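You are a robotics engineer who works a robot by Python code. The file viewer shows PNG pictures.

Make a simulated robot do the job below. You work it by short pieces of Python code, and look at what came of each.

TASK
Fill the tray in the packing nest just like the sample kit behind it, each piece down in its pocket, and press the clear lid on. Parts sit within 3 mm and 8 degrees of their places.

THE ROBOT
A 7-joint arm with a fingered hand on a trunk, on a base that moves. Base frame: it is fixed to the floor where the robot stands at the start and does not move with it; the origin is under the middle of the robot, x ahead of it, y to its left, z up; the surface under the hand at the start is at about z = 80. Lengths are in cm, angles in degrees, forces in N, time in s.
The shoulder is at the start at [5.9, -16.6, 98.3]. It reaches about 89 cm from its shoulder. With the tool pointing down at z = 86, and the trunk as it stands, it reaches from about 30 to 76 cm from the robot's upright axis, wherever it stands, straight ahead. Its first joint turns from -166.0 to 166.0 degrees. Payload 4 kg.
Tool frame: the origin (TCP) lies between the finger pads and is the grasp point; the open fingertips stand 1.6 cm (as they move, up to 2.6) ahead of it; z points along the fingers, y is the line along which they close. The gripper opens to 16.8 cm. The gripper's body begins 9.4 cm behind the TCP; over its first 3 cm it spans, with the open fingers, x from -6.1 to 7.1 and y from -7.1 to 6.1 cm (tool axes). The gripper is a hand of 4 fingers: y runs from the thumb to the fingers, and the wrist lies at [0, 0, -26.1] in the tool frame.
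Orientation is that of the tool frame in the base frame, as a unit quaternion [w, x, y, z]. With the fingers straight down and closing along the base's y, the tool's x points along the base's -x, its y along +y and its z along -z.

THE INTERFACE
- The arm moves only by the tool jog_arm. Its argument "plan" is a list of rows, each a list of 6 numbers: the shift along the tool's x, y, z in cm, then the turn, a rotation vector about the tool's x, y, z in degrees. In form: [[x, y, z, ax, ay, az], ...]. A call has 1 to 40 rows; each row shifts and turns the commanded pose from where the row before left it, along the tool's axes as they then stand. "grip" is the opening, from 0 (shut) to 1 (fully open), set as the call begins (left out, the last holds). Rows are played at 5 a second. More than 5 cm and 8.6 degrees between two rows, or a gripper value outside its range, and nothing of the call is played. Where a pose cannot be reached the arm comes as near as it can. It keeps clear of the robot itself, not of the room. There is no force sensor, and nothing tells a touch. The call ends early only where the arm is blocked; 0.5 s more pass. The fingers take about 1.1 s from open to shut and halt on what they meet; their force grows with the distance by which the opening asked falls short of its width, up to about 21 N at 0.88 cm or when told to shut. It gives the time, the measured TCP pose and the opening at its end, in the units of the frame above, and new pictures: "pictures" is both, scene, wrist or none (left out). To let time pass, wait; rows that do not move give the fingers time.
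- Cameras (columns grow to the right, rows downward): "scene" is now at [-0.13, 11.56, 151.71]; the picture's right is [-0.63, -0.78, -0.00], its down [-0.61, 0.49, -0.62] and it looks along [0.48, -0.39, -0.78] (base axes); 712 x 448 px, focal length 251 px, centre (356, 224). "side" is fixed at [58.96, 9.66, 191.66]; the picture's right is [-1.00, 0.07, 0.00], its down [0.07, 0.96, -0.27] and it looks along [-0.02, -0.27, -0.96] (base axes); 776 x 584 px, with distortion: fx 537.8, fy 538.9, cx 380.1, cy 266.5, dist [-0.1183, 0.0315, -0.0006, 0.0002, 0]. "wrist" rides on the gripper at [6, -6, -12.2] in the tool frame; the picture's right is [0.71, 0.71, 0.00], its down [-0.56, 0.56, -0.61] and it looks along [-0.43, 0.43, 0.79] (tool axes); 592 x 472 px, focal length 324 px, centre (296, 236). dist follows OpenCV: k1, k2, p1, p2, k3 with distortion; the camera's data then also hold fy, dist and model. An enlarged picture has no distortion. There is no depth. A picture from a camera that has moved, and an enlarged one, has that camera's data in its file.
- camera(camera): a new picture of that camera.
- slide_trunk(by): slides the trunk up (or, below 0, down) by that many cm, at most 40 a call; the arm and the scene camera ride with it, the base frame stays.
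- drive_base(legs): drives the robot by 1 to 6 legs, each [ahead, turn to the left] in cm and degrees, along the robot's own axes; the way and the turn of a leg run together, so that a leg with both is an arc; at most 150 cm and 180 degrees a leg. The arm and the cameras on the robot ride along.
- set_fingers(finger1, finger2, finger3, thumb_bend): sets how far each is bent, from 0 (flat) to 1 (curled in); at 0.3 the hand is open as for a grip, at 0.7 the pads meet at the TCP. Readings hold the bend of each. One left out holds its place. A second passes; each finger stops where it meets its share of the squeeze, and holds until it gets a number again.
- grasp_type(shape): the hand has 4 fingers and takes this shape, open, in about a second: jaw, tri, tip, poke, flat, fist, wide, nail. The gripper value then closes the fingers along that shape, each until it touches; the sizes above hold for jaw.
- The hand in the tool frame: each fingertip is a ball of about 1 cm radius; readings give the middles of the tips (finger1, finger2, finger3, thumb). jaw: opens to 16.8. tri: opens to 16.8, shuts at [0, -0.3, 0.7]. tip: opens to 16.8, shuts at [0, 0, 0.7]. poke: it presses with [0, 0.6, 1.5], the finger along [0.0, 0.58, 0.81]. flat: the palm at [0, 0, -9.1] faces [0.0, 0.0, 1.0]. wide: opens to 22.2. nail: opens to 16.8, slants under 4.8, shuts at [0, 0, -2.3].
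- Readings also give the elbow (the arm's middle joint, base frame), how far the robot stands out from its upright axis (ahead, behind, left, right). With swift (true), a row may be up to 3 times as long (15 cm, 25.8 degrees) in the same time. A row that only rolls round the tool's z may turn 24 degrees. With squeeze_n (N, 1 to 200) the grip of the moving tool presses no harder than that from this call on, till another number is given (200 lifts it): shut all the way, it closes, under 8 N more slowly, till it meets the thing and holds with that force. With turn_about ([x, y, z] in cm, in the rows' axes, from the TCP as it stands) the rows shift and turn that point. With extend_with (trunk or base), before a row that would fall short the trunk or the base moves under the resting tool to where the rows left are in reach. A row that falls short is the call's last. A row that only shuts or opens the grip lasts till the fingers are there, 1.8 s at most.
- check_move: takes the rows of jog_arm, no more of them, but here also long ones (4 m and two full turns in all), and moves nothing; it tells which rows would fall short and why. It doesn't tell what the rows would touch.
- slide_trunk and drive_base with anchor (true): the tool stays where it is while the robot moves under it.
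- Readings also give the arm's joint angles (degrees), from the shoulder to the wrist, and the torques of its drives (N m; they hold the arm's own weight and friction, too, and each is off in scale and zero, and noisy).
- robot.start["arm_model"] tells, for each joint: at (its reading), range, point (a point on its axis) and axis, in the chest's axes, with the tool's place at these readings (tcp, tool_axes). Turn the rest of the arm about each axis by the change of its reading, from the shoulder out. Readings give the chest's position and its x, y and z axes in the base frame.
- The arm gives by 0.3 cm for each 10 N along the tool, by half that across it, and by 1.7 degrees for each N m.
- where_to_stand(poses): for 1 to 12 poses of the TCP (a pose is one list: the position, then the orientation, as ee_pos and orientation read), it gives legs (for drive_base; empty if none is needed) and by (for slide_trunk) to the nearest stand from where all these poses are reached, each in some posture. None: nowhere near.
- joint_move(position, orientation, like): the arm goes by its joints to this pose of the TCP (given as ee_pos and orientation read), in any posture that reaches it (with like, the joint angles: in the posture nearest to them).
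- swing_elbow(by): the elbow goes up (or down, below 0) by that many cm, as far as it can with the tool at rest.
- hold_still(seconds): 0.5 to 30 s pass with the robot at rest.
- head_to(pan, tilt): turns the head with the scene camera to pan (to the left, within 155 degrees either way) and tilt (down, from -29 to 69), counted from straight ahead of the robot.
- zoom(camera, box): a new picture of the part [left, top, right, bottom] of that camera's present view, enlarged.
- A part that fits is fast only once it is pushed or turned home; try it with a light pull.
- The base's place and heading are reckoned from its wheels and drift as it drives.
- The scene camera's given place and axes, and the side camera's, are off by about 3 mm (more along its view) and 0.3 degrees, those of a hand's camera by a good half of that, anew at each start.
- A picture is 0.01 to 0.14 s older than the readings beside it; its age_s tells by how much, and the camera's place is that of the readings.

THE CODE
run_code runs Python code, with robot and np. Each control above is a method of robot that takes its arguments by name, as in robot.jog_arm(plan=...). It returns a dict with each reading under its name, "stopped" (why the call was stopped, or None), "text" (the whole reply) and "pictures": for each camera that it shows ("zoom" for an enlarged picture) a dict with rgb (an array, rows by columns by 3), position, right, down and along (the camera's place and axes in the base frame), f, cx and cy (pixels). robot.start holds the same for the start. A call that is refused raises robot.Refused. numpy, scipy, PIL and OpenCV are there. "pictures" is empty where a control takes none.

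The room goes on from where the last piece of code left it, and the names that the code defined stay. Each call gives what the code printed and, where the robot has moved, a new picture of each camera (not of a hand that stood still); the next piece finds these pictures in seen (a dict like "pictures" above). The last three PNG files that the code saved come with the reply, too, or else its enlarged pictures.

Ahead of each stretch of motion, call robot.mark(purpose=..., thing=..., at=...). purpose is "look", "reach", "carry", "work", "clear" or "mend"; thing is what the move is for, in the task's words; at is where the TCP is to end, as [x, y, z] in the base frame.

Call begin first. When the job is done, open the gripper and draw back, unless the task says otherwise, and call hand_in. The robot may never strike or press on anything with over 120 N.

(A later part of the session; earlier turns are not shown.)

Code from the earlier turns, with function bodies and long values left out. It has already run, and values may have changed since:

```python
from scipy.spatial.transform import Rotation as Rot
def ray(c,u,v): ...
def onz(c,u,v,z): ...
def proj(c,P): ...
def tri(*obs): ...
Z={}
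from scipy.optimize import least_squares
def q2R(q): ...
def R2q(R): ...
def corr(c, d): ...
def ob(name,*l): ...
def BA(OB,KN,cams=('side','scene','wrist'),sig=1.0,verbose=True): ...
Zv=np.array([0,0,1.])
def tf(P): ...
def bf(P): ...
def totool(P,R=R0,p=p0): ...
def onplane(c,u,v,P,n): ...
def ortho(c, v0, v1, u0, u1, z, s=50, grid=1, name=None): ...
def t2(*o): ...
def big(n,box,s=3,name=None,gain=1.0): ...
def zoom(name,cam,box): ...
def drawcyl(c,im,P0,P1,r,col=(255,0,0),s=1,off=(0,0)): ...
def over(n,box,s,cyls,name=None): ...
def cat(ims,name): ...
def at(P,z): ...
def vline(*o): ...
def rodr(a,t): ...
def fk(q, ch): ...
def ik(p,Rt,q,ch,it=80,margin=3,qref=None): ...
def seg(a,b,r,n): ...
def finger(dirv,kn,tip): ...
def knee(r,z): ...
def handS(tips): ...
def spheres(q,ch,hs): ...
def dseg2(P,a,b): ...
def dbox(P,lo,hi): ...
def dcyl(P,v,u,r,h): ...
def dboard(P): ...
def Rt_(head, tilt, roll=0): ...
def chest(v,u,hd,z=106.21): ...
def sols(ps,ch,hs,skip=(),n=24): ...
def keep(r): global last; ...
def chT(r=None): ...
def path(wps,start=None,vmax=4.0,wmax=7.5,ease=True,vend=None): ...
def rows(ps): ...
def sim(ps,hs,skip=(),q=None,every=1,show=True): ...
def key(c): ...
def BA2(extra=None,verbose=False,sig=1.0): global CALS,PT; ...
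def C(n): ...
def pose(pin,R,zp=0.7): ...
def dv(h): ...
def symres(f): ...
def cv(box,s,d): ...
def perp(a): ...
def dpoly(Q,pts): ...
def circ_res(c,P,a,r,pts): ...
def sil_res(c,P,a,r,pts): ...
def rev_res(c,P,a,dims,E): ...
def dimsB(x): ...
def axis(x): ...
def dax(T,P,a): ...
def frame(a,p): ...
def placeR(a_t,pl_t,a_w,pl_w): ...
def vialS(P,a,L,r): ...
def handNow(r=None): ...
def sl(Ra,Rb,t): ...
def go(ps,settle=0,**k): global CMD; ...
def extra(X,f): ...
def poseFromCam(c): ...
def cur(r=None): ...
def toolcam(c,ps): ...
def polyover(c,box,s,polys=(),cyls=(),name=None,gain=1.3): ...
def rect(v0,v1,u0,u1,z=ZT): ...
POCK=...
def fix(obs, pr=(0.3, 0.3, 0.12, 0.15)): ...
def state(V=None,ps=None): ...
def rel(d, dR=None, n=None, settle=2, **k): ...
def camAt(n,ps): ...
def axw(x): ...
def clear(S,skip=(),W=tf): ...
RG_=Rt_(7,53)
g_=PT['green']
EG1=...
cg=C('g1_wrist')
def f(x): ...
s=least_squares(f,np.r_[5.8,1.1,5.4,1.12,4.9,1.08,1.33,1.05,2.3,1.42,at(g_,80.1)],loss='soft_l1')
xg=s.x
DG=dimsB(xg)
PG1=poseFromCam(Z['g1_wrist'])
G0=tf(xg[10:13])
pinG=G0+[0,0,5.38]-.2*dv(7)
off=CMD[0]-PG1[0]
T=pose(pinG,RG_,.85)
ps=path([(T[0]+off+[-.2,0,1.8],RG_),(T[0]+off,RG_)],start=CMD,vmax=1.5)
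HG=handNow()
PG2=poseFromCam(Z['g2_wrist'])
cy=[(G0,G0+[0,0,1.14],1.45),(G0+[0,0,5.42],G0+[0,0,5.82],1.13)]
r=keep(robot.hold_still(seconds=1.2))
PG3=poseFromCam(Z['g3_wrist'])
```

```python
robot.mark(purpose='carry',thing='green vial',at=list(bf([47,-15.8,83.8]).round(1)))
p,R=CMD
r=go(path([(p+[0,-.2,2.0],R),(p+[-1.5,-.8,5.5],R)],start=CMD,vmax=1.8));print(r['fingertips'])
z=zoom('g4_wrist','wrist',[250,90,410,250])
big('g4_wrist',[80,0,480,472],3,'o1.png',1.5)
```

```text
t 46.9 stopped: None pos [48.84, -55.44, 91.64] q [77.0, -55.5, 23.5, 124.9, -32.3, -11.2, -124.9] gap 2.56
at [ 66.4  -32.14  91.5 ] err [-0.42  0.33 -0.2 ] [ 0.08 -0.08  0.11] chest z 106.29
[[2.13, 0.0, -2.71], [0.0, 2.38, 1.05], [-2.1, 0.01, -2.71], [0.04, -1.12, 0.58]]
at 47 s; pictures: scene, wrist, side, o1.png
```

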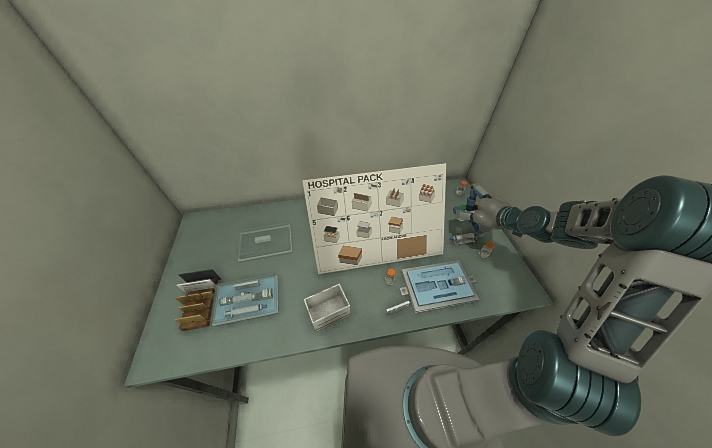

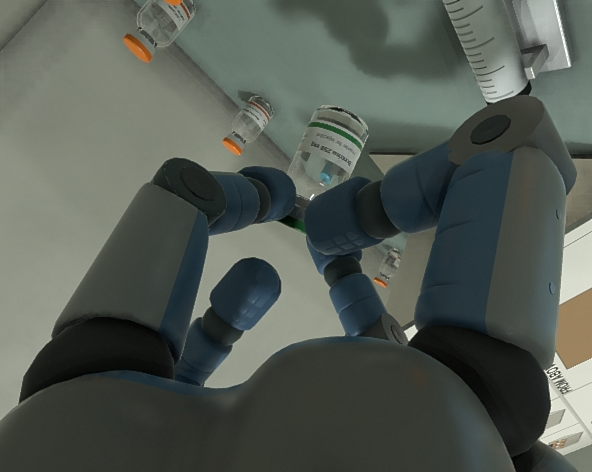

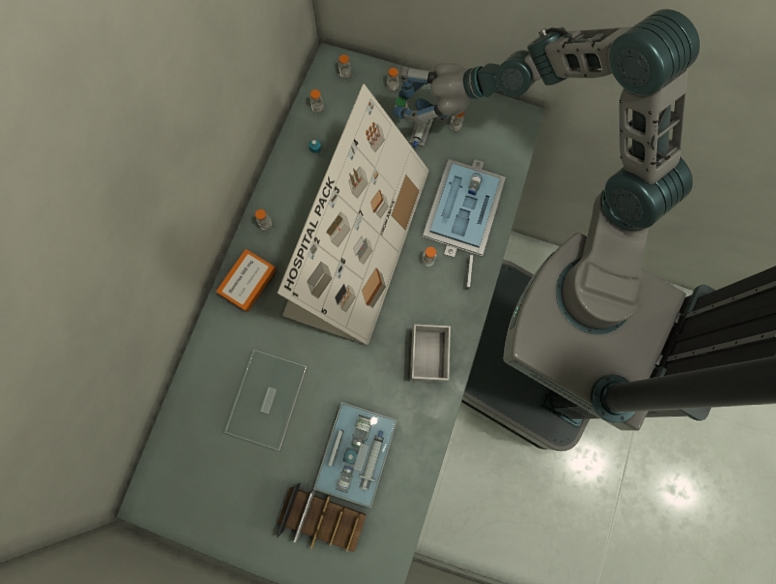

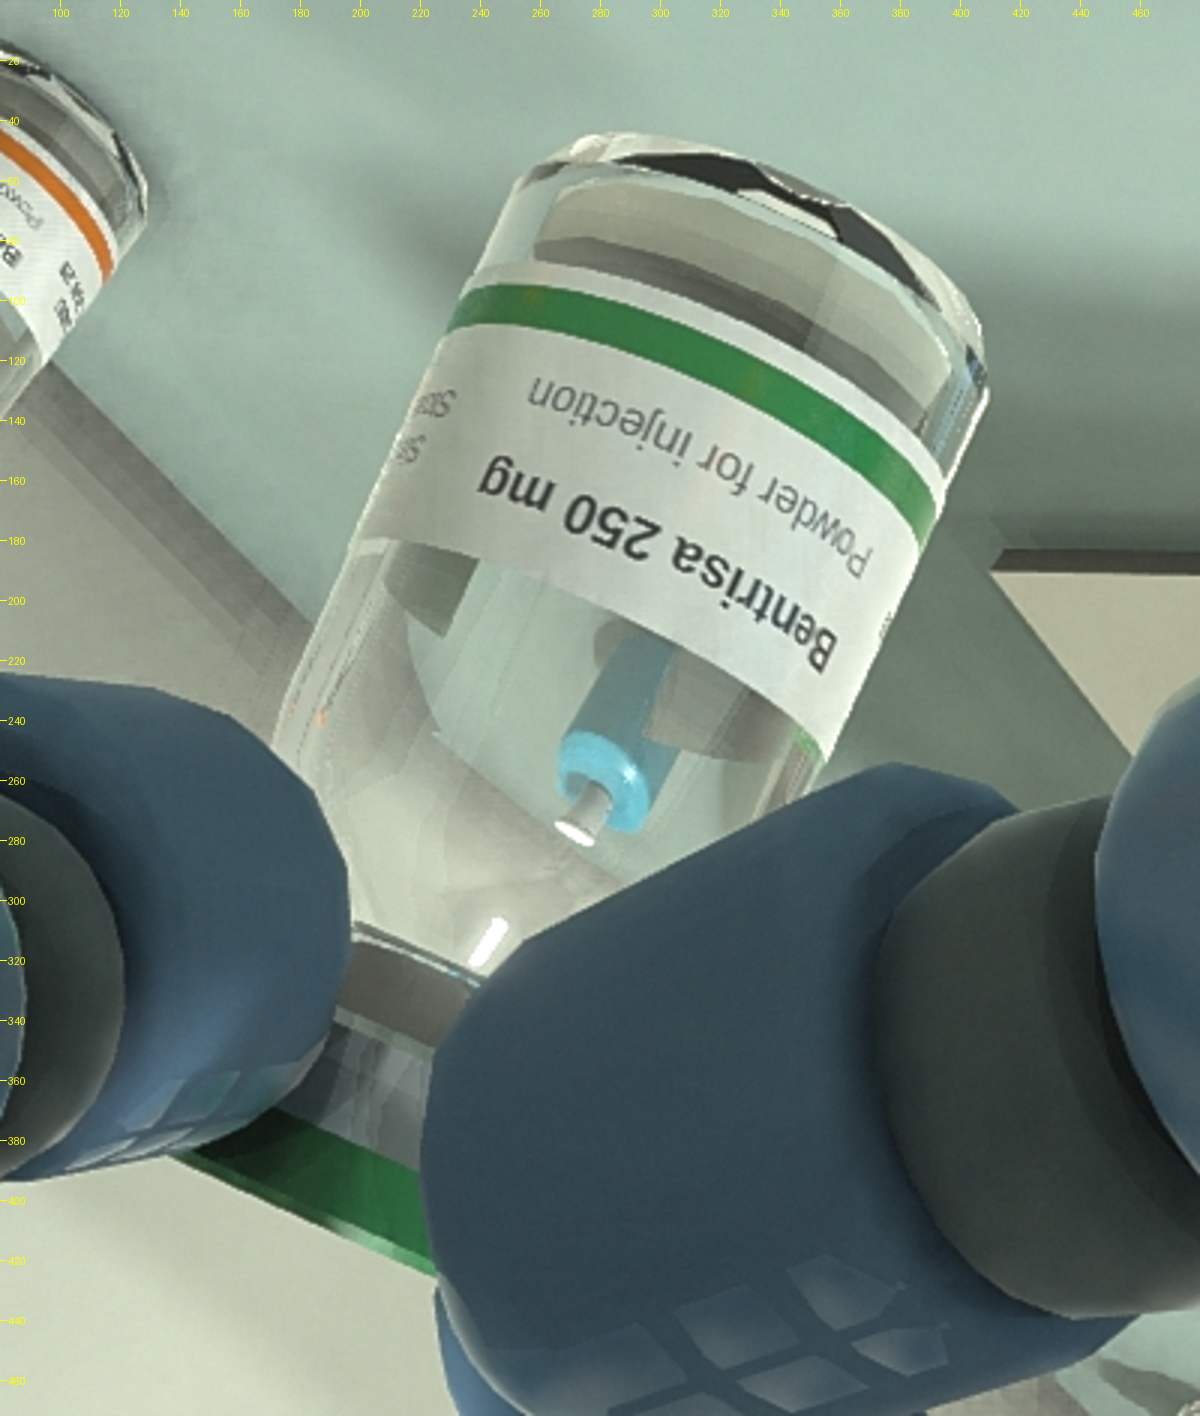

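```python
EG4=cv([80,0],3,dict(top=[(175,1158),(300,1218),(435,1277)],capl=[(270,1105),(340,1135),(418,1172)],base=[(590,137),(640,134),(720,152),(820,190),(900,245),(970,315)],st=[(450,330),(500,323),(600,342),(700,378),(800,432),(880,492),(922,540)],lab=[(365,537),(450,547),(550,580),(650,628),(750,685),(820,745)],sil=[(505,203),(400,425),(310,635),(975,430),(900,595),(820,785)]))
ct=toolcam(C('g4_wrist'),poseFromCam(Z['g4_wrist']));tp=np.array(last['fingertips'])[[1,3]]
s=least_squares(lambda x:rev_res(ct,x[:3],axis(x),DG,EG4),[4.2,0,4.1,53,6],loss='soft_l1');x=s.x;VG=(x[:3].copy(),axis(x))
print(x,np.std(s.fun),np.sqrt(np.diag(np.linalg.inv(s.jac.T@s.jac))),dax(tp,*VG),(tp-VG[0])@VG[1])
def planG(rho,VG,zb=None):
    RP=placeR(VG[1],tp[0]-tp[1],[0,-np.cos(np.radians(rho)),np.sin(np.radians(rho))],[1,0,0])
    B=np.array([46.97,-10.05,(zb or 80.76+1.44*np.cos(np.radians(rho)))]);p=B-RP@VG[0]
    print(rho,'tips z',(tp@RP.T+p)[:,2],'knuckle',p+RP@[-7.55,0,-4.85],clear(np.c_[HG[:,:3]@RP.T+p,HG[:,3]],W=lambda x:x)[:3]);return p,RP
HG=handNow();HG[-1]=[6,-6,-12.2,1.3]
for rho in(6,8,10,12): PP=planG(rho,VG)
```

```text
[ 4.07 -0.63  3.85 55.21 12.69] 1.147048267180493 [0.02 0.02 0.04 0.44 0.33] [1.86 1.66] [5.48 4.94]
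6 tips z [82.96 82.9 ] knuckle [ 44.36 -24.24  83.9 ] [(0.06, 'tray'), (0.61, 'blueIn'), (1.68, 'table')]
8 tips z [83.14 83.07] knuckle [ 44.36 -24.17  84.38] [(0.23, 'tray'), (0.93, 'blueIn'), (1.85, 'table')]
10 tips z [83.32 83.23] knuckle [ 44.36 -24.08  84.87] [(0.39, 'tray'), (1.27, 'blueIn'), (2.01, 'table')]
12 tips z [83.5  83.39] knuckle [ 44.36 -23.98  85.35] [(0.55, 'tray'), (1.6, 'blueIn'), (2.17, 'table')]
at 47 s; pictures: none, as the robot has not moved
```

```python
PP=planG(7,VG);RP=PP[1];p,R=CMD;off=np.array([.25,-.25,.15])
HGV=np.vstack([HG,vialS(*VG,5.82,1.45)])
W=[(np.array([59,-32,95]),sl(R,RP,.2)),(np.array([50.5,-25,94]),sl(R,RP,.65)),(np.array([47.2,-17.5,89.5]),sl(R,RP,.95)),(PP[0]+off+[0,0,2.3],RP)]
ps=path(W,start=CMD,vmax=3.2,wmax=7);q=sim(ps,HGV,skip=('green',),every=2)
t=robot.check_move(plan=rows(ps))['text'];print(t)
if 'every row' in t:
    r=go(ps,settle=2);print(r['fingertips'])
    z=zoom('g5_wrist','wrist',[250,90,410,250]);z=zoom('g5b_wrist','wrist',[180,20,430,220]);z=zoom('g5_scene','scene',[378,245,498,320]);z=zoom('g5_side','side',[405,150,535,265])
    big('g5_wrist',[80,0,480,472],3,'o1.png',1.5);polyover(C('g5b_wrist'),[0,0,592,472],2,POCK,[],'o2.png')
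    cat([polyover(C('g5_scene'),[170,120,420,330],3,POCK,[]),polyover(C('g5_side'),[220,240,460,480],3,POCK,[])],'o3.png')
```

```text
7 tips z [83.05 82.98] knuckle [ 44.36 -24.21  84.14] [(0.14, 'tray'), (0.76, 'blueIn'), (1.76, 'table')]
0 [ 66.82 -32.46  91.7 ] True [  77.  -55.   24.  124.  -32.  -11. -125.] (6.8, 'wallR') [(3.01, 'or1'), (3.48, 'board')]
2 [ 63.27 -32.37  93.5 ] True [  78.  -55.   14.  130.  -29.   -5. -114.] (8.18, 'wallR') [(4.78, 'or1'), (4.95, 'board')]
4 [ 59.26 -32.03  94.99] True [ 78. -55.   4. 134. -26.   5. -99.] (9.64, 'wallR') [(5.6, 'or1'), (6.61, 'board')]
6 [ 56.52 -31.22  94.94] True [ 77. -54.  -1. 136. -24.  13. -85.] (10.34, 'wallR') [(5.78, 'or1'), (7.44, 'board')]
8 [ 54.26 -29.62  94.76] True [ 75. -54.  -5. 137. -23.  21. -71.] (11.28, 'wallR') [(7.66, 'or1'), (7.78, 'tray')]
10 [ 52.37 -27.55  94.46] True [ 74. -54.  -8. 138. -23.  28. -56.] (12.21, 'wallR') [(7.62, 'blueIn'), (7.71, 'tray')]
12 [ 50.73 -25.33  94.07] True [ 72. -53.  -8. 138. -26.  33. -42.] (12.87, 'wallR') [(6.97, 'blueIn'), (7.8, 'tray')]
14 [ 49.34 -22.91  93.3 ] True [ 71. -52.  -8. 139. -29.  36. -29.] (13.4, 'wallR') [(6.59, 'blueIn'), (7.56, 'tray')]
16 [ 48.16 -20.03  91.65] True [ 69. -50.  -6. 142. -32.  36. -16.] (13.47, 'wallR') [(6.45, 'blueIn'), (6.47, 'tray')]
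18 [ 47.02 -17.03  88.85] True [ 69. -51.   0. 146. -34.  30.  -7.] (13.4, 'wallR') [(4.21, 'tray'), (5.2, 'blueIn')]
20 [ 46.53 -15.7   86.07] True [ 73. -57.   8. 146. -33.  23.  -4.] (13.1, 'blueIn') [(1.61, 'tray'), (2.64, 'blueIn')]
every row is in reach
fingertips at the last pose, as now bent (base frame): [[36.6, -31.7, 89.4], [39.0, -33.3, 85.4], [34.7, -34.9, 87.3], [36.0, -31.5, 85.3]]
t 51.6 stopped: None pos [36.75, -32.38, 86.05] q [83.6, -71.2, 12.8, 138.8, -33.5, 24.0, -0.1] gap 2.55
at [ 46.29 -15.51  86.09] err [-0.24  0.19  0.02] [-0.16  0.32  0.13] chest z 106.24
[[2.13, 0.0, -2.71], [0.0, 2.38, 1.05], [-2.1, 0.01, -2.71], [0.04, -1.12, 0.58]]
at 52 s; pictures: scene, wrist, side, o1.png, o2.png, o3.png
```

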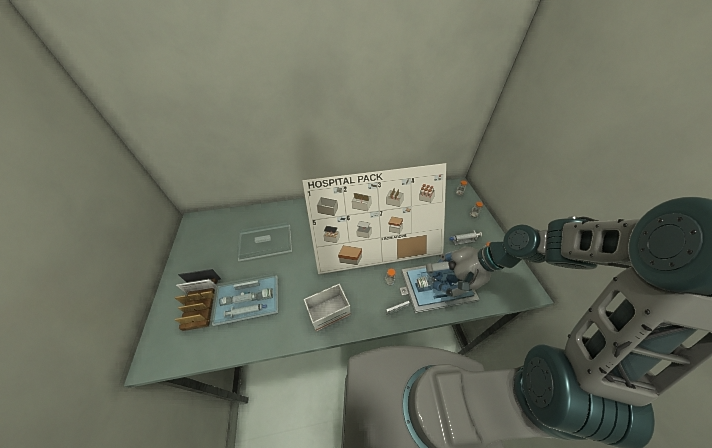

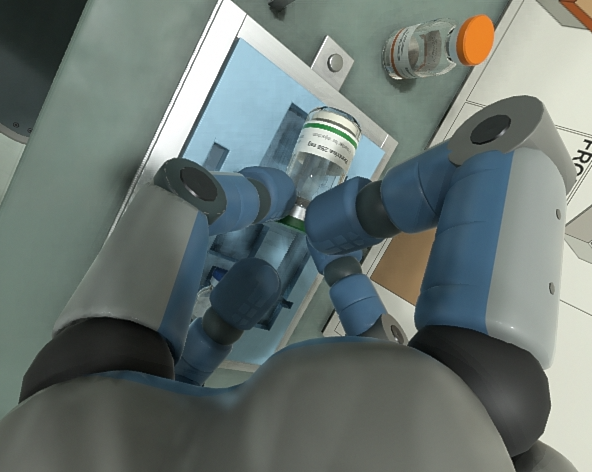

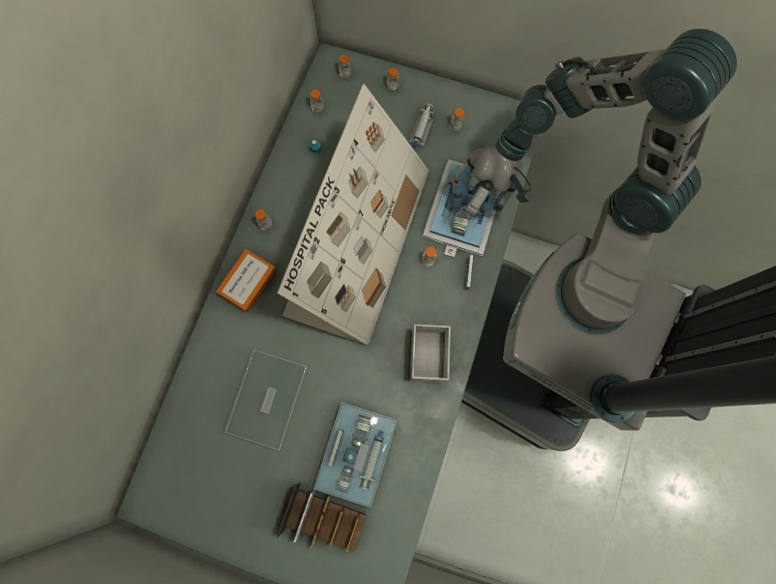

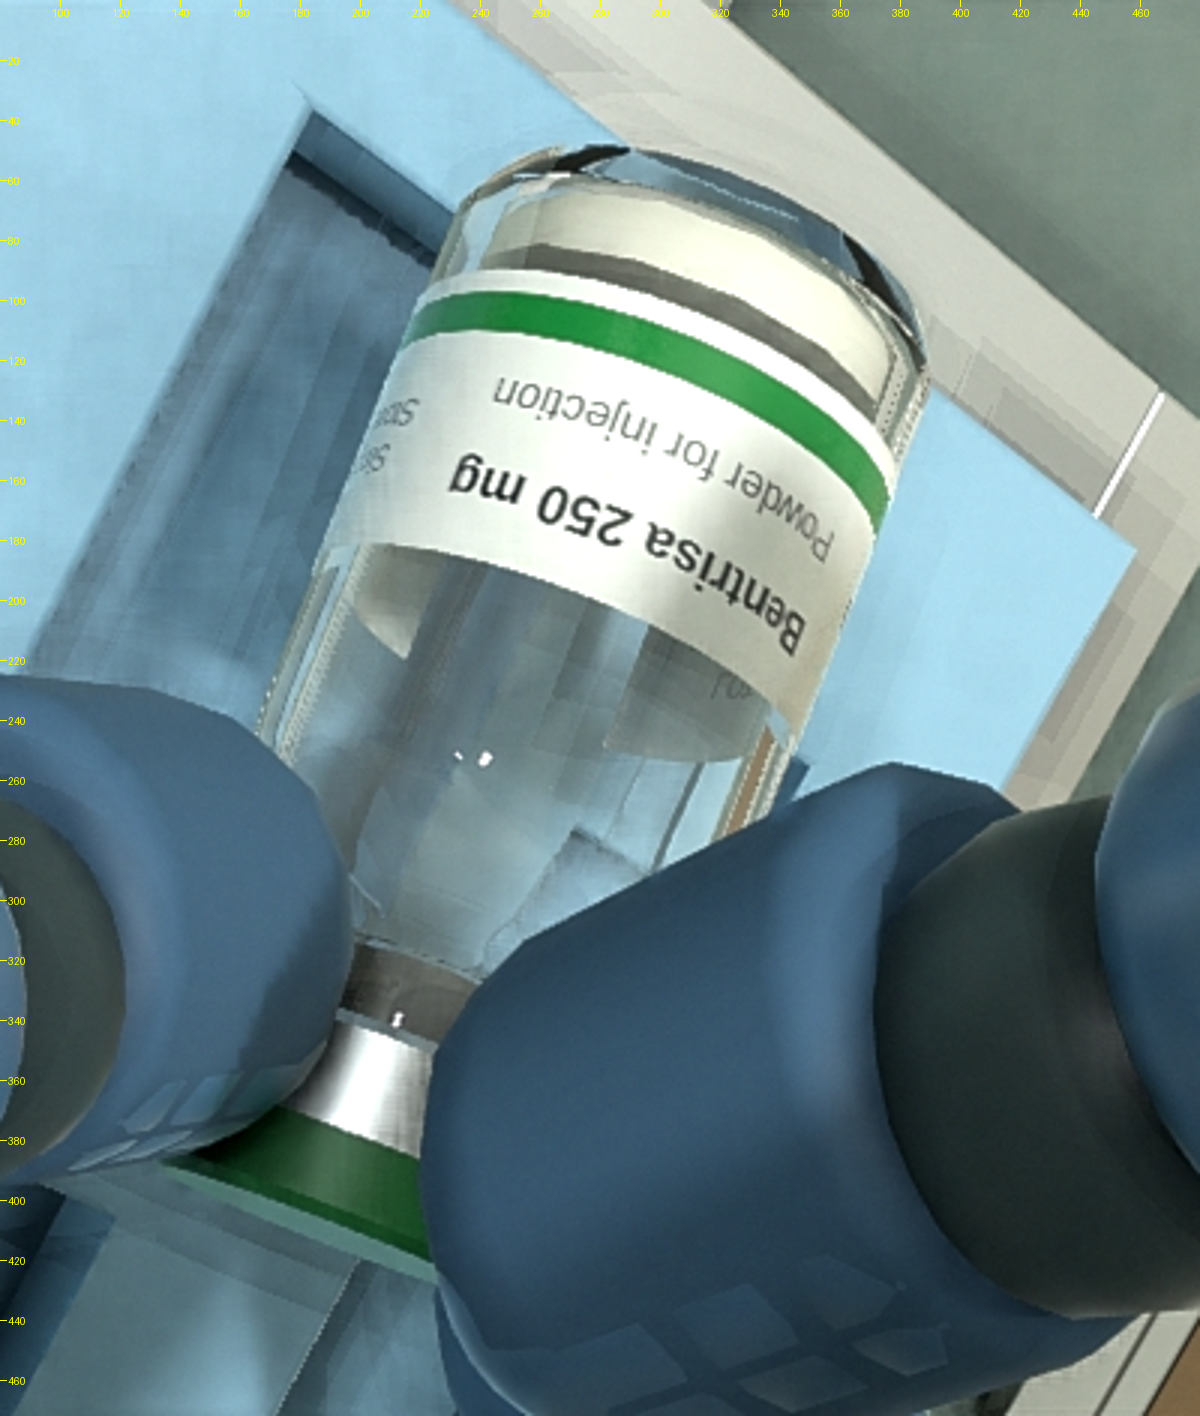

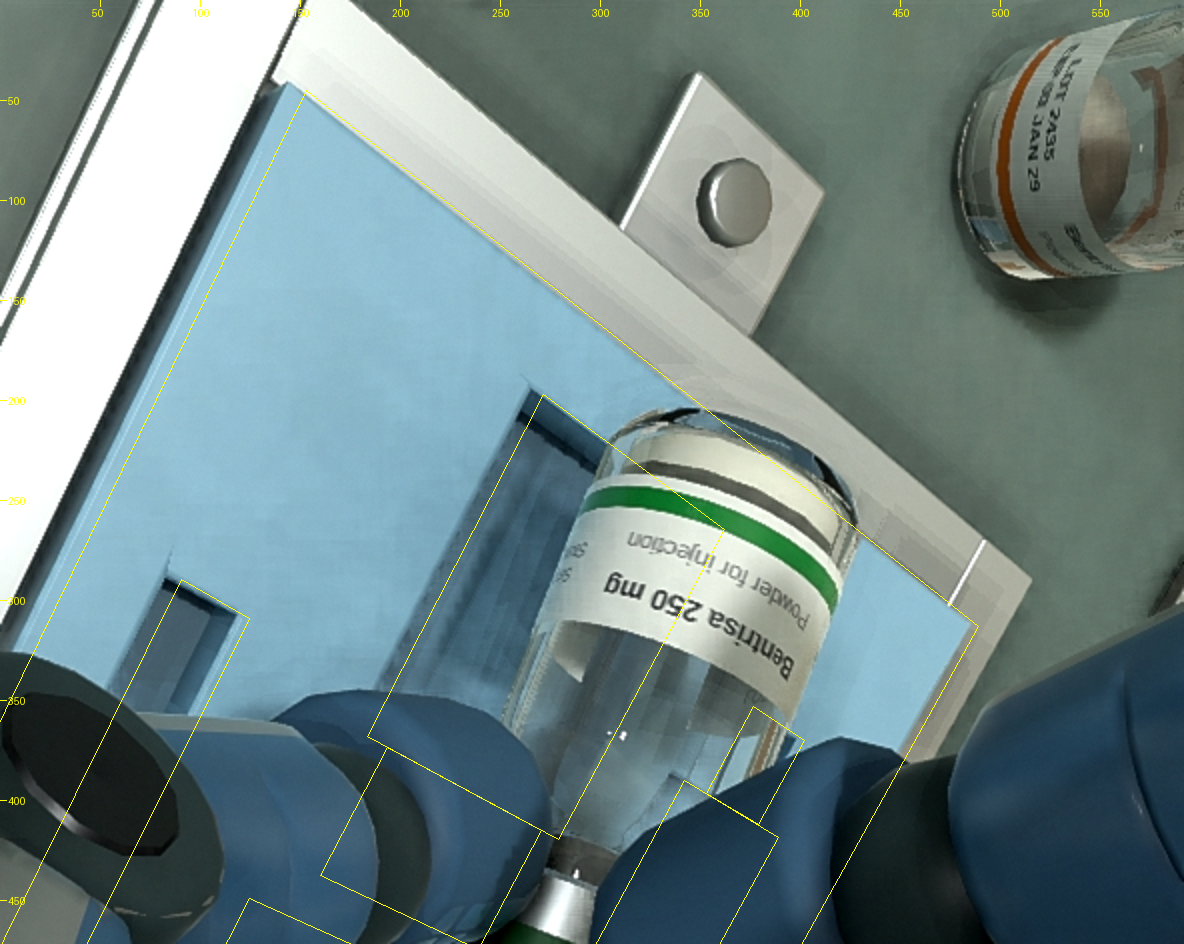

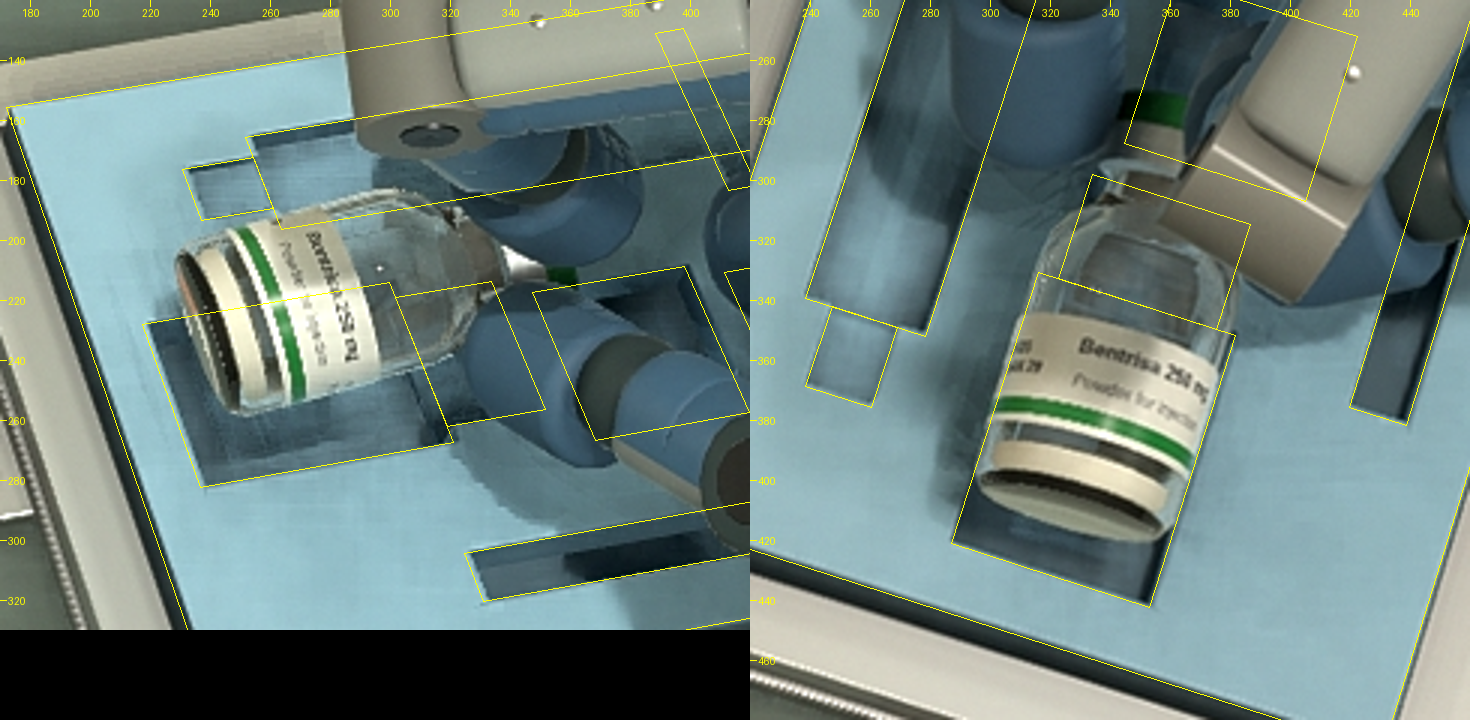

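```python
PS=fix([('g5b_wrist','C',144,41),('g5b_wrist','pg2',264.5,193),('g5b_wrist','D2',483,311),('g5b_wrist','pl2',83.5,288),('g5b_wrist','pl1',119.5,306),('g5b_wrist','bolt2',368.5,100)])
EG5=cv([80,0],3,dict(top=[(160,1162),(300,1226),(435,1282),(205,1160),(320,1210),(432,1262)],capl=[(285,1105),(350,1128),(418,1157)],base=[(545,150),(600,145),(680,155),(780,195),(860,248),(915,325)],st=[(412,343),(470,329),(560,338),(660,372),(760,425),(840,487),(874,533)],lab=[(335,547),(400,543),(500,562),(600,602),(700,655),(785,715)],sil=[(450,222),(360,450),(270,680),(910,430),(860,585),(780,790)]))
ES5=cv([170,120],3,dict(st=[(245,228),(268,255),(288,300),(302,350),(306,397)],lab=[(362,280),(378,340),(381,375)],sil=[(215,237),(300,211),(265,409),(350,385),(420,363)],base=[(177,265),(183,310),(202,365),(228,408)]))
ED5=cv([220,240],3,dict(st=[(247,398),(300,397),(350,408),(400,426),(442,452)],lab=[(285,315),(340,320),(400,338),(455,365)],base=[(232,490),(270,515),(330,535),(390,541),(415,530)],sil=[(270,330),(240,430),(470,370),(432,490)]))
cw=camAt('g5_wrist',PS);cs=C('g5_scene');cd=C('g5_side')
def axg(x): return bf([np.sin(np.radians(x[4])),-np.cos(np.radians(x[3]))*np.cos(np.radians(x[4])),np.sin(np.radians(x[3]))*np.cos(np.radians(x[4]))])
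for w0_,w in((1,0),(0,1),(1,2)):
    s=least_squares(lambda x:np.r_[w0_*rev_res(cw,bf(x[:3]),axg(x),DG,EG5),w*rev_res(cs,bf(x[:3]),axg(x),DG,ES5),w*rev_res(cd,bf(x[:3]),axg(x),DG,ED5)],[47,-10.1,84.3,10,0],loss='soft_l1');print(s.x,s.fun.std())
x=s.x;state(None,PS);VG=(PS[1].T@(x[:3]-PS[0]),PS[1].T@tf(axg(x)));print(VG,dax(tp,*VG),(tp-VG[0])@VG[1])
for rho in(5,6,7,8,10): PP=planG(rho,VG);print('  d',PP[0]-PS[0],Rot.from_matrix(PP[1]@PS[1].T).as_rotvec(degrees=True))
```

```text
fix [ 0.14 -0.    0.06  0.02 -0.1  -0.16] res [ 0.6 -0.   0.3  0.9  1.4 -1.2 -0.2 -1.3 -1.7 -0.1 -0.2  1.7]
[ 47.12 -10.18  84.18  11.22   0.68] 1.1081592353398666
[ 47.07 -10.19  84.18   8.59   2.13] 0.7676431120363448
[ 47.08 -10.16  84.24  10.08   1.4 ] 2.0332859158996412
tcp [ 46.43 -15.51  86.15] tips [ 48.96 -15.52  85.57] [ 45.47 -14.99  85.51] knuckles [ 44.51 -24.26  86.7 ] [ 46.24 -11.15  93.99]
(array([ 3.79, -0.72,  4.21]), array([-0.77,  0.25, -0.59])) [1.79 1.78] [5.55 4.93]
5 tips z [83.07 83.01] knuckle [ 44.05 -24.24  83.35] [(0.17, 'tray'), (0.54, 'blueIn'), (1.79, 'table')]
  d [-0.26 -0.02 -2.54] [ 5.09 -0.85 -1.3 ]
6 tips z [83.16 83.09] knuckle [ 44.05 -24.22  83.6 ] [(0.25, 'tray'), (0.68, 'blueIn'), (1.87, 'table')]
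  d [-0.26  0.01 -2.45] [ 4.09 -0.86 -1.29]
7 tips z [83.25 83.18] knuckle [ 44.05 -24.19  83.84] [(0.33, 'tray'), (0.82, 'blueIn'), (1.95, 'table')]
  d [-0.26  0.04 -2.35] [ 3.09 -0.87 -1.29]
8 tips z [83.34 83.26] knuckle [ 44.05 -24.16  84.08] [(0.42, 'tray'), (0.96, 'blueIn'), (2.04, 'table')]
  d [-0.26  0.07 -2.26] [ 2.09 -0.89 -1.28]
10 tips z [83.53 83.42] knuckle [ 44.05 -24.09  84.57] [(0.58, 'tray'), (1.27, 'blueIn'), (2.2, 'table')]
  d [-0.26  0.13 -2.08] [ 0.09 -0.91 -1.26]
at 52 s; pictures: none, as the robot has not moved
```

```python
def moveTo(Tgt,PS,n=0.6,settle=2,**k):
    # move the true tool pose PS to Tgt by a relative command
    dR=Tgt[1]@PS[1].T;return rel(Tgt[0]-PS[0],Rot.from_matrix(dR).as_rotvec(degrees=True),n=n,settle=settle,**k)
PP=planG(6.5,VG);T1=(PP[0]+[0,-.02,1.1],PP[1])
r=moveTo(T1,PS)
z=zoom('g6_wrist','wrist',[250,90,410,250]);z=zoom('g6b_wrist','wrist',[180,20,430,220]);z=zoom('g6_scene','scene',[378,245,498,320]);z=zoom('g6_side','side',[405,150,535,265])
def cyG(T,VG=None,D=None):
    B=T[0]+T[1]@VG[0];a=T[1]@VG[1];return [(B+a*.03,B+a*D['st'][0],D['sil'][1]),(B+a*D['lab'][0],B+a*D['lab'][0]*1.001,D['sil'][1]),(B+a*D['capl'][0],B+a*D['top'][0],D['top'][1])]
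cy=cyG(T1,VG,DG)
polyover(camAt('g6b_wrist',T1),[0,0,592,472],2,POCK,cy,'o2.png')
cat([polyover(C('g6_scene'),[190,170,370,300],4,POCK,cy),polyover(C('g6_side'),[260,280,420,460],4,POCK,cy)],'o3.png')
```

```text
6.5 tips z [83.21 83.14] knuckle [ 44.05 -24.21  83.72] [(0.29, 'tray'), (0.75, 'blueIn'), (1.91, 'table')]
t 52.9 stopped: None pos [36.45, -32.2, 84.76] q [87.4, -71.8, 18.4, 137.9, -36.5, 20.7, -2.9] gap 2.55
at [ 45.94 -15.36  84.78] err [-0.33  0.34  0.01] [-0.37  0.09  0.2 ] chest z 106.15
at 53 s; pictures: scene, wrist, side, o2.png, o3.png
```

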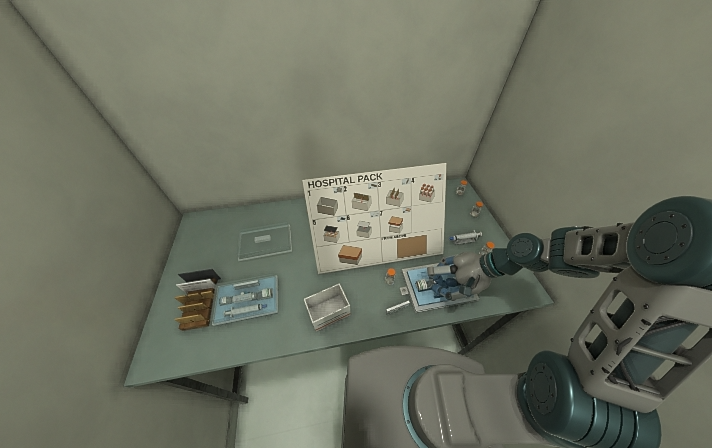

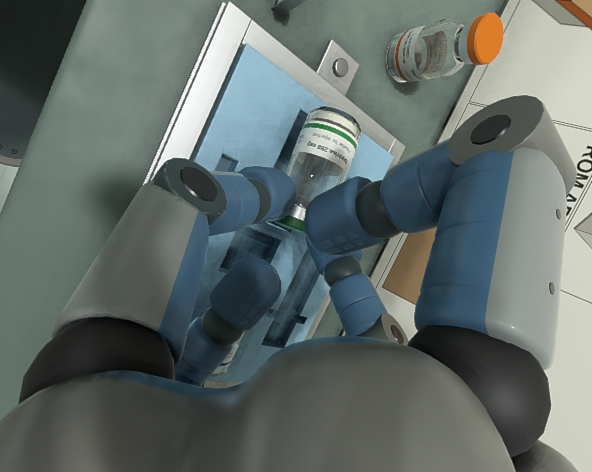

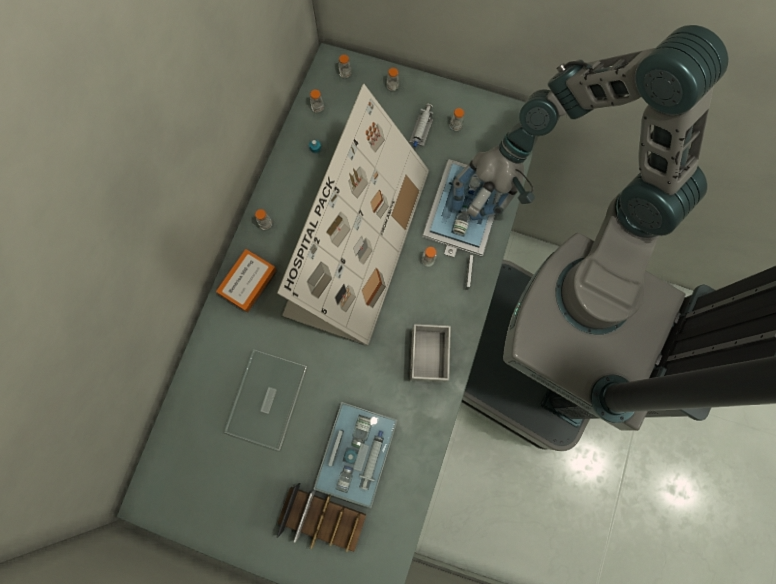

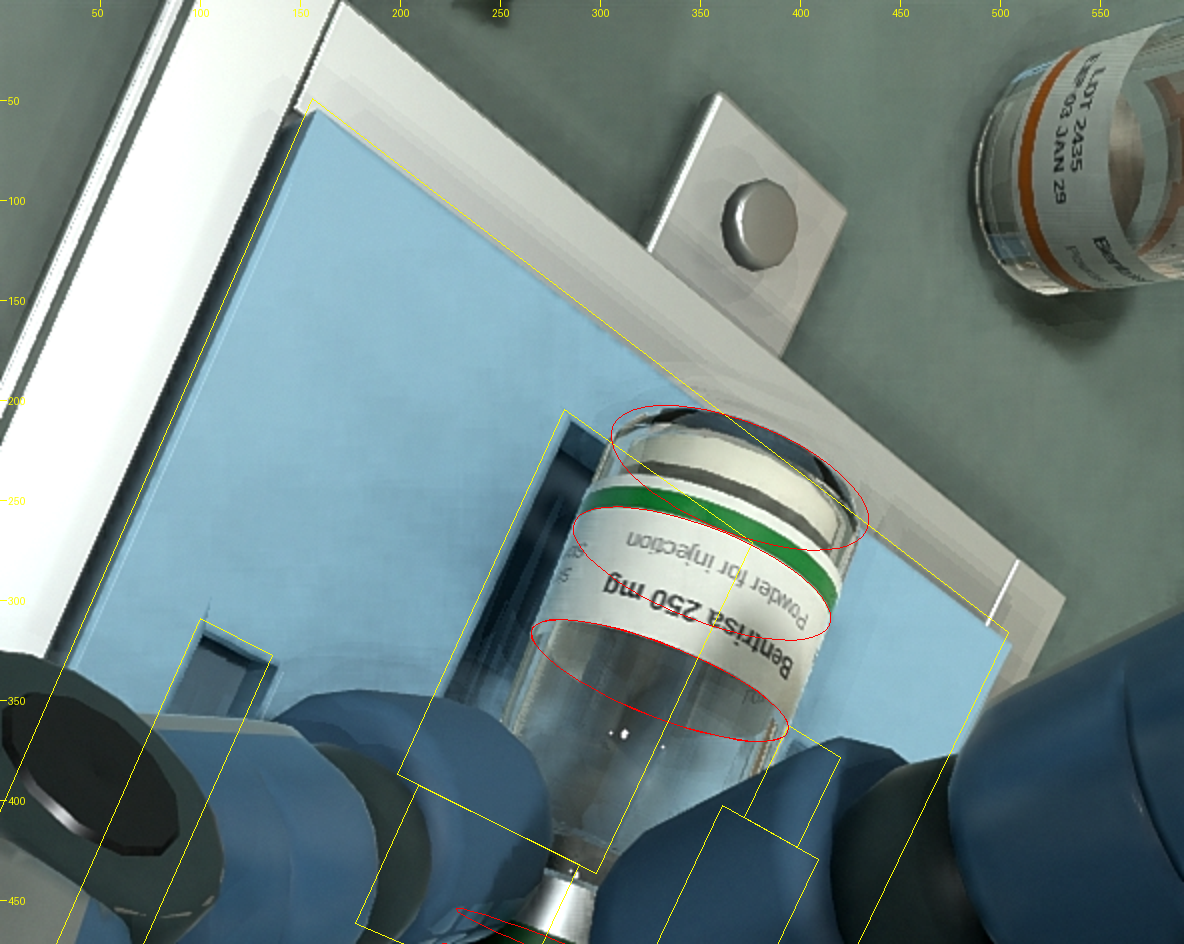

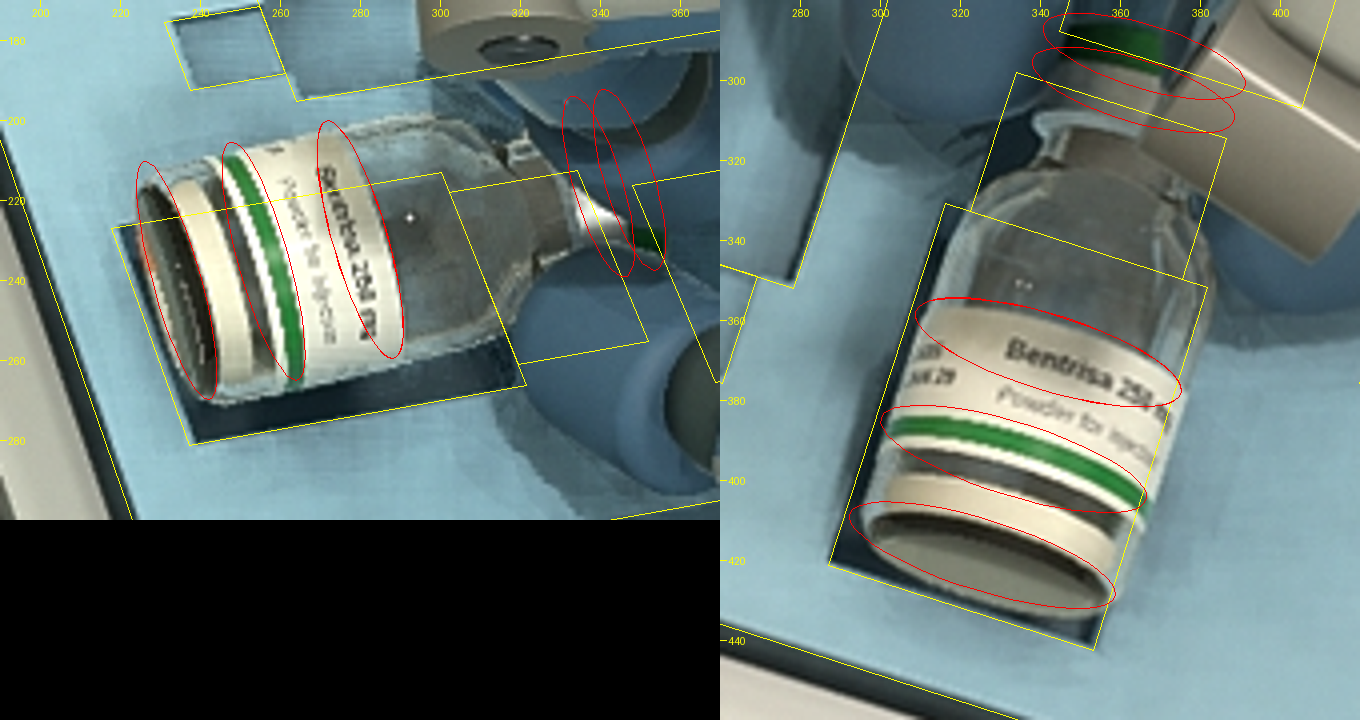

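```python
PS=fix([('g6b_wrist','C',159,54.5),('g6b_wrist','pg2',285.5,209.5),('g6b_wrist','D2',506,322.5),('g6b_wrist','pl2',103,316),('g6b_wrist','pl1',139,333.5),('g6b_wrist','bolt2',381.5,111)])
state(VG,PS)
B=PS[0]+PS[1]@VG[0];d=np.array([46.97,-10.09,82.24])-B;print(d)
r=go(path([(CMD[0]+d*[1,1,.3],CMD[1]),(CMD[0]+d,CMD[1])],start=CMD,vmax=.45),settle=2)
z=zoom('g7b_wrist','wrist',[180,20,430,220]);z=zoom('g7_scene','scene',[378,245,498,320]);z=zoom('g7_side','side',[405,150,535,265])
T2=(PS[0]+d,PS[1]);cy=cyG(T2,VG,DG)
polyover(camAt('g7b_wrist',T2),[0,0,592,472],2,POCK,cy,'o2.png')
cat([polyover(C('g7_scene'),[190,170,370,300],4,POCK,cy),polyover(C('g7_side'),[260,280,420,460],4,POCK,cy)],'o3.png')
```

```text
fix [ 0.16 -0.05 -0.03  0.03 -0.09 -0.14] res [ 0.2  0.1 -0.1  0.8  0.6 -1.3 -0.8 -1.2 -0.6  0.   0.8  1.6]
tcp [ 46.1  -15.41  84.75] tips [ 48.65 -15.44  84.22] [ 45.17 -14.83  84.13] knuckles [ 43.99 -24.13  84.75] [ 45.85 -11.52  92.84]
base [46.9  -9.98 83.18] axis [ 0.   -0.99  0.12]
[ 0.07 -0.11 -0.94]
t 54.2 stopped: None pos [36.39, -32.39, 83.7] q [87.2, -71.4, 20.6, 137.8, -36.1, 19.2, -4.3] gap 2.55
at [ 46.13 -15.6   83.68] err [-0.21  0.21 -0.16] [-0.31 -0.02  0.22] chest z 106.15
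at 54 s; pictures: scene, wrist, side, o2.png, o3.png
```

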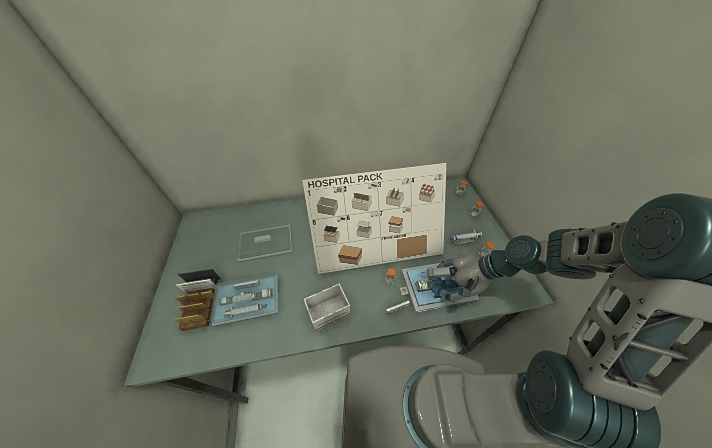

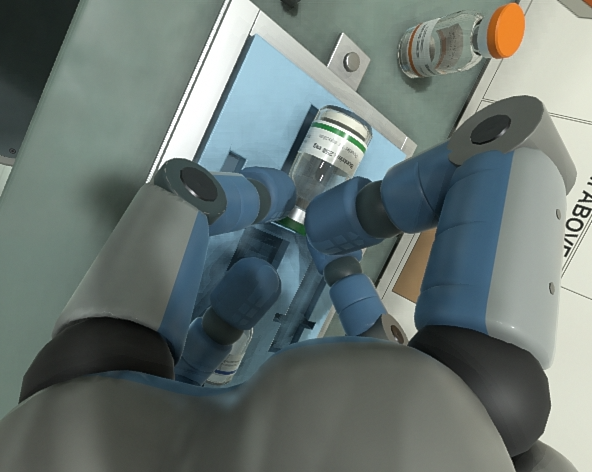

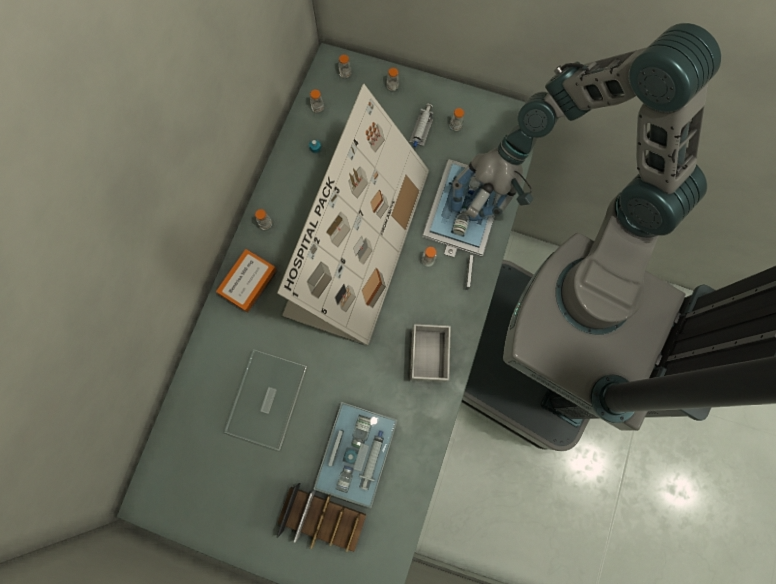

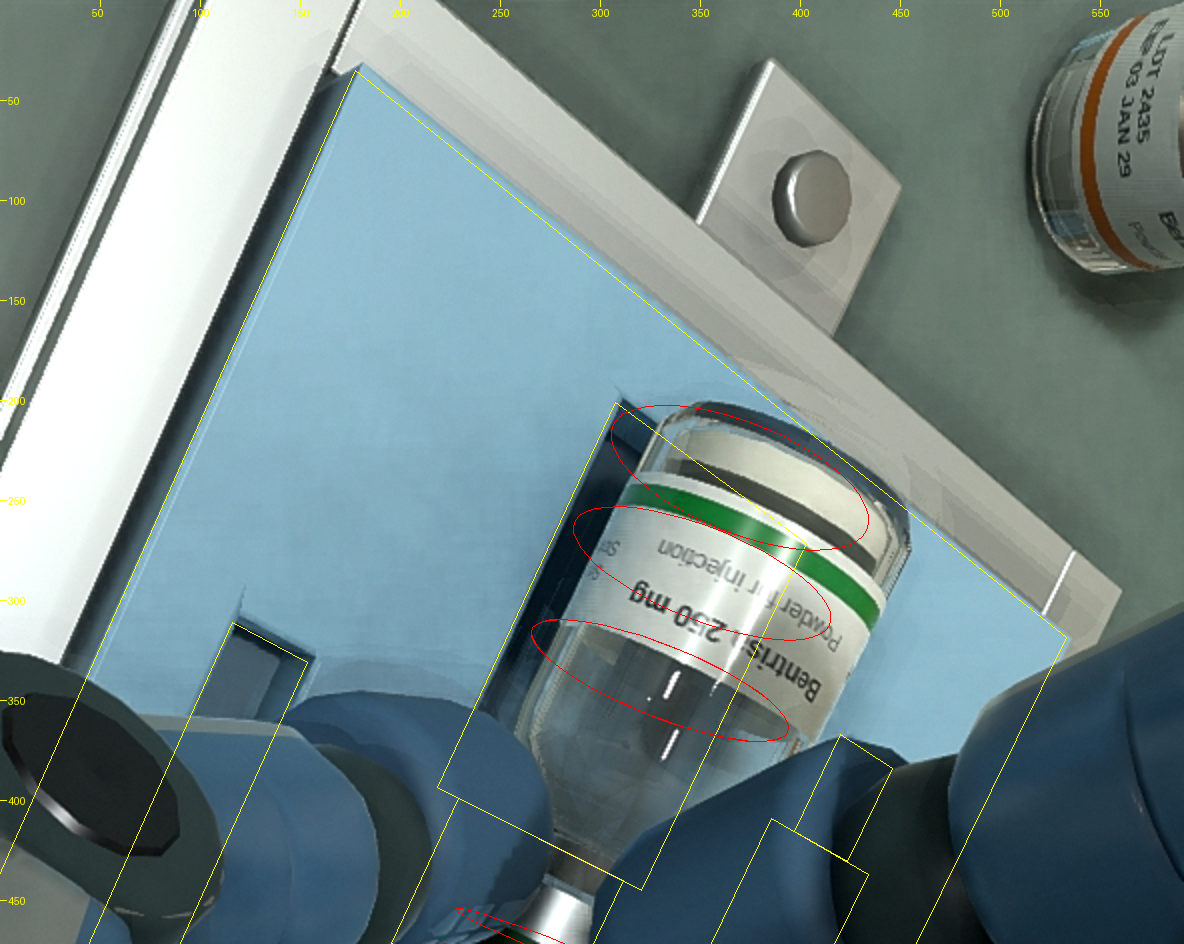

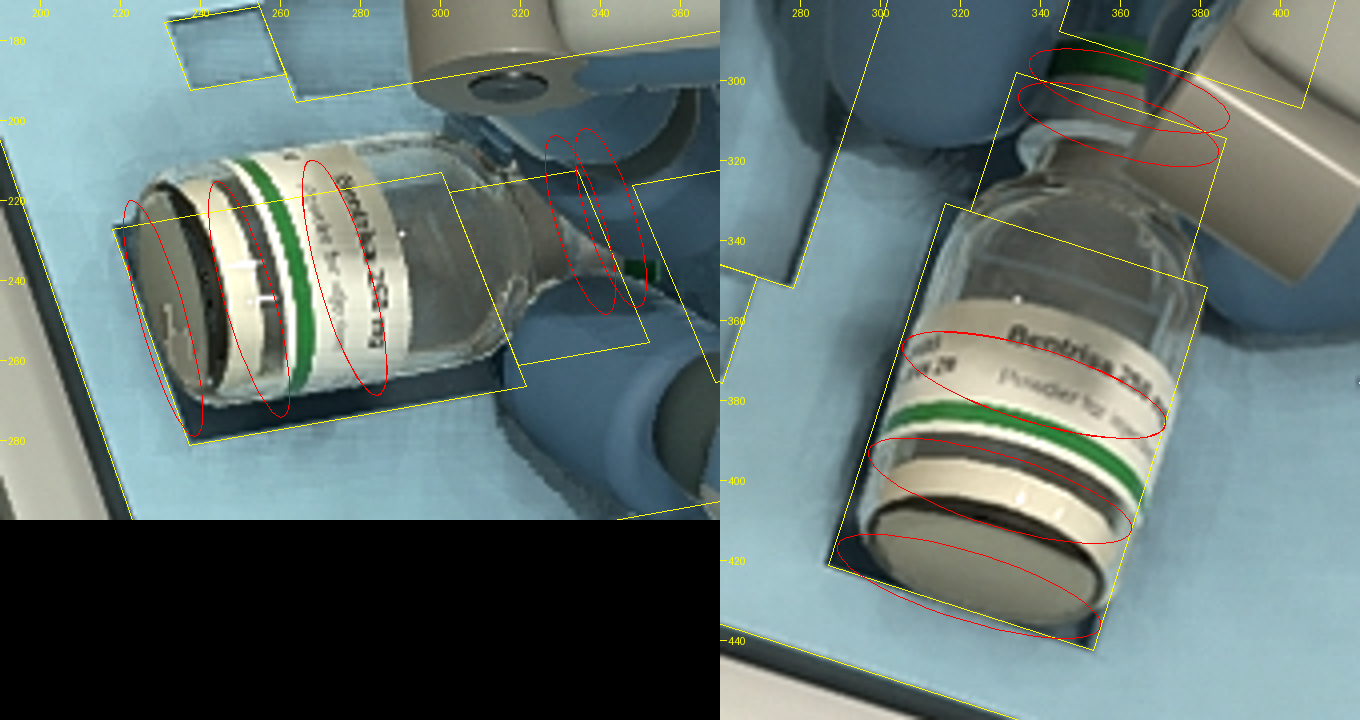

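```python
z=zoom('g7_wrist','wrist',[250,90,410,250])
big('g7_wrist',[80,0,480,472],3,'o1.png',1.5)
big('g7_scene',[210,190,370,290],7,'o2.png',1.3);big('g7_side',[275,280,405,450],6,'o3.png',1.3)
PS=fix([('g7b_wrist','C',181,32),('g7b_wrist','pg2',311.5,199),('g7b_wrist','D2',536,319),('g7b_wrist','pl2',118.5,310),('g7b_wrist','pl1',157.5,328.5),('g7b_wrist','bolt2',408,98)])
state(VG,PS)
```

```text
fix [ 0.04  0.02  0.06  0.09 -0.06 -0.05] res [-0.1 -0.  -0.7  0.7 -0.1 -1.   0.3 -1.  -0.9  0.6  1.7  0.6]
tcp [ 46.16 -15.58  83.74] tips [ 48.71 -15.61  83.2 ] [ 45.23 -15.    83.12] knuckles [ 44.07 -24.31  83.71] [ 45.89 -11.71  91.83]
base [ 46.95 -10.14  82.17] axis [ 0.   -0.99  0.11]
at 54 s; pictures: o1.png, o2.png, o3.png
```

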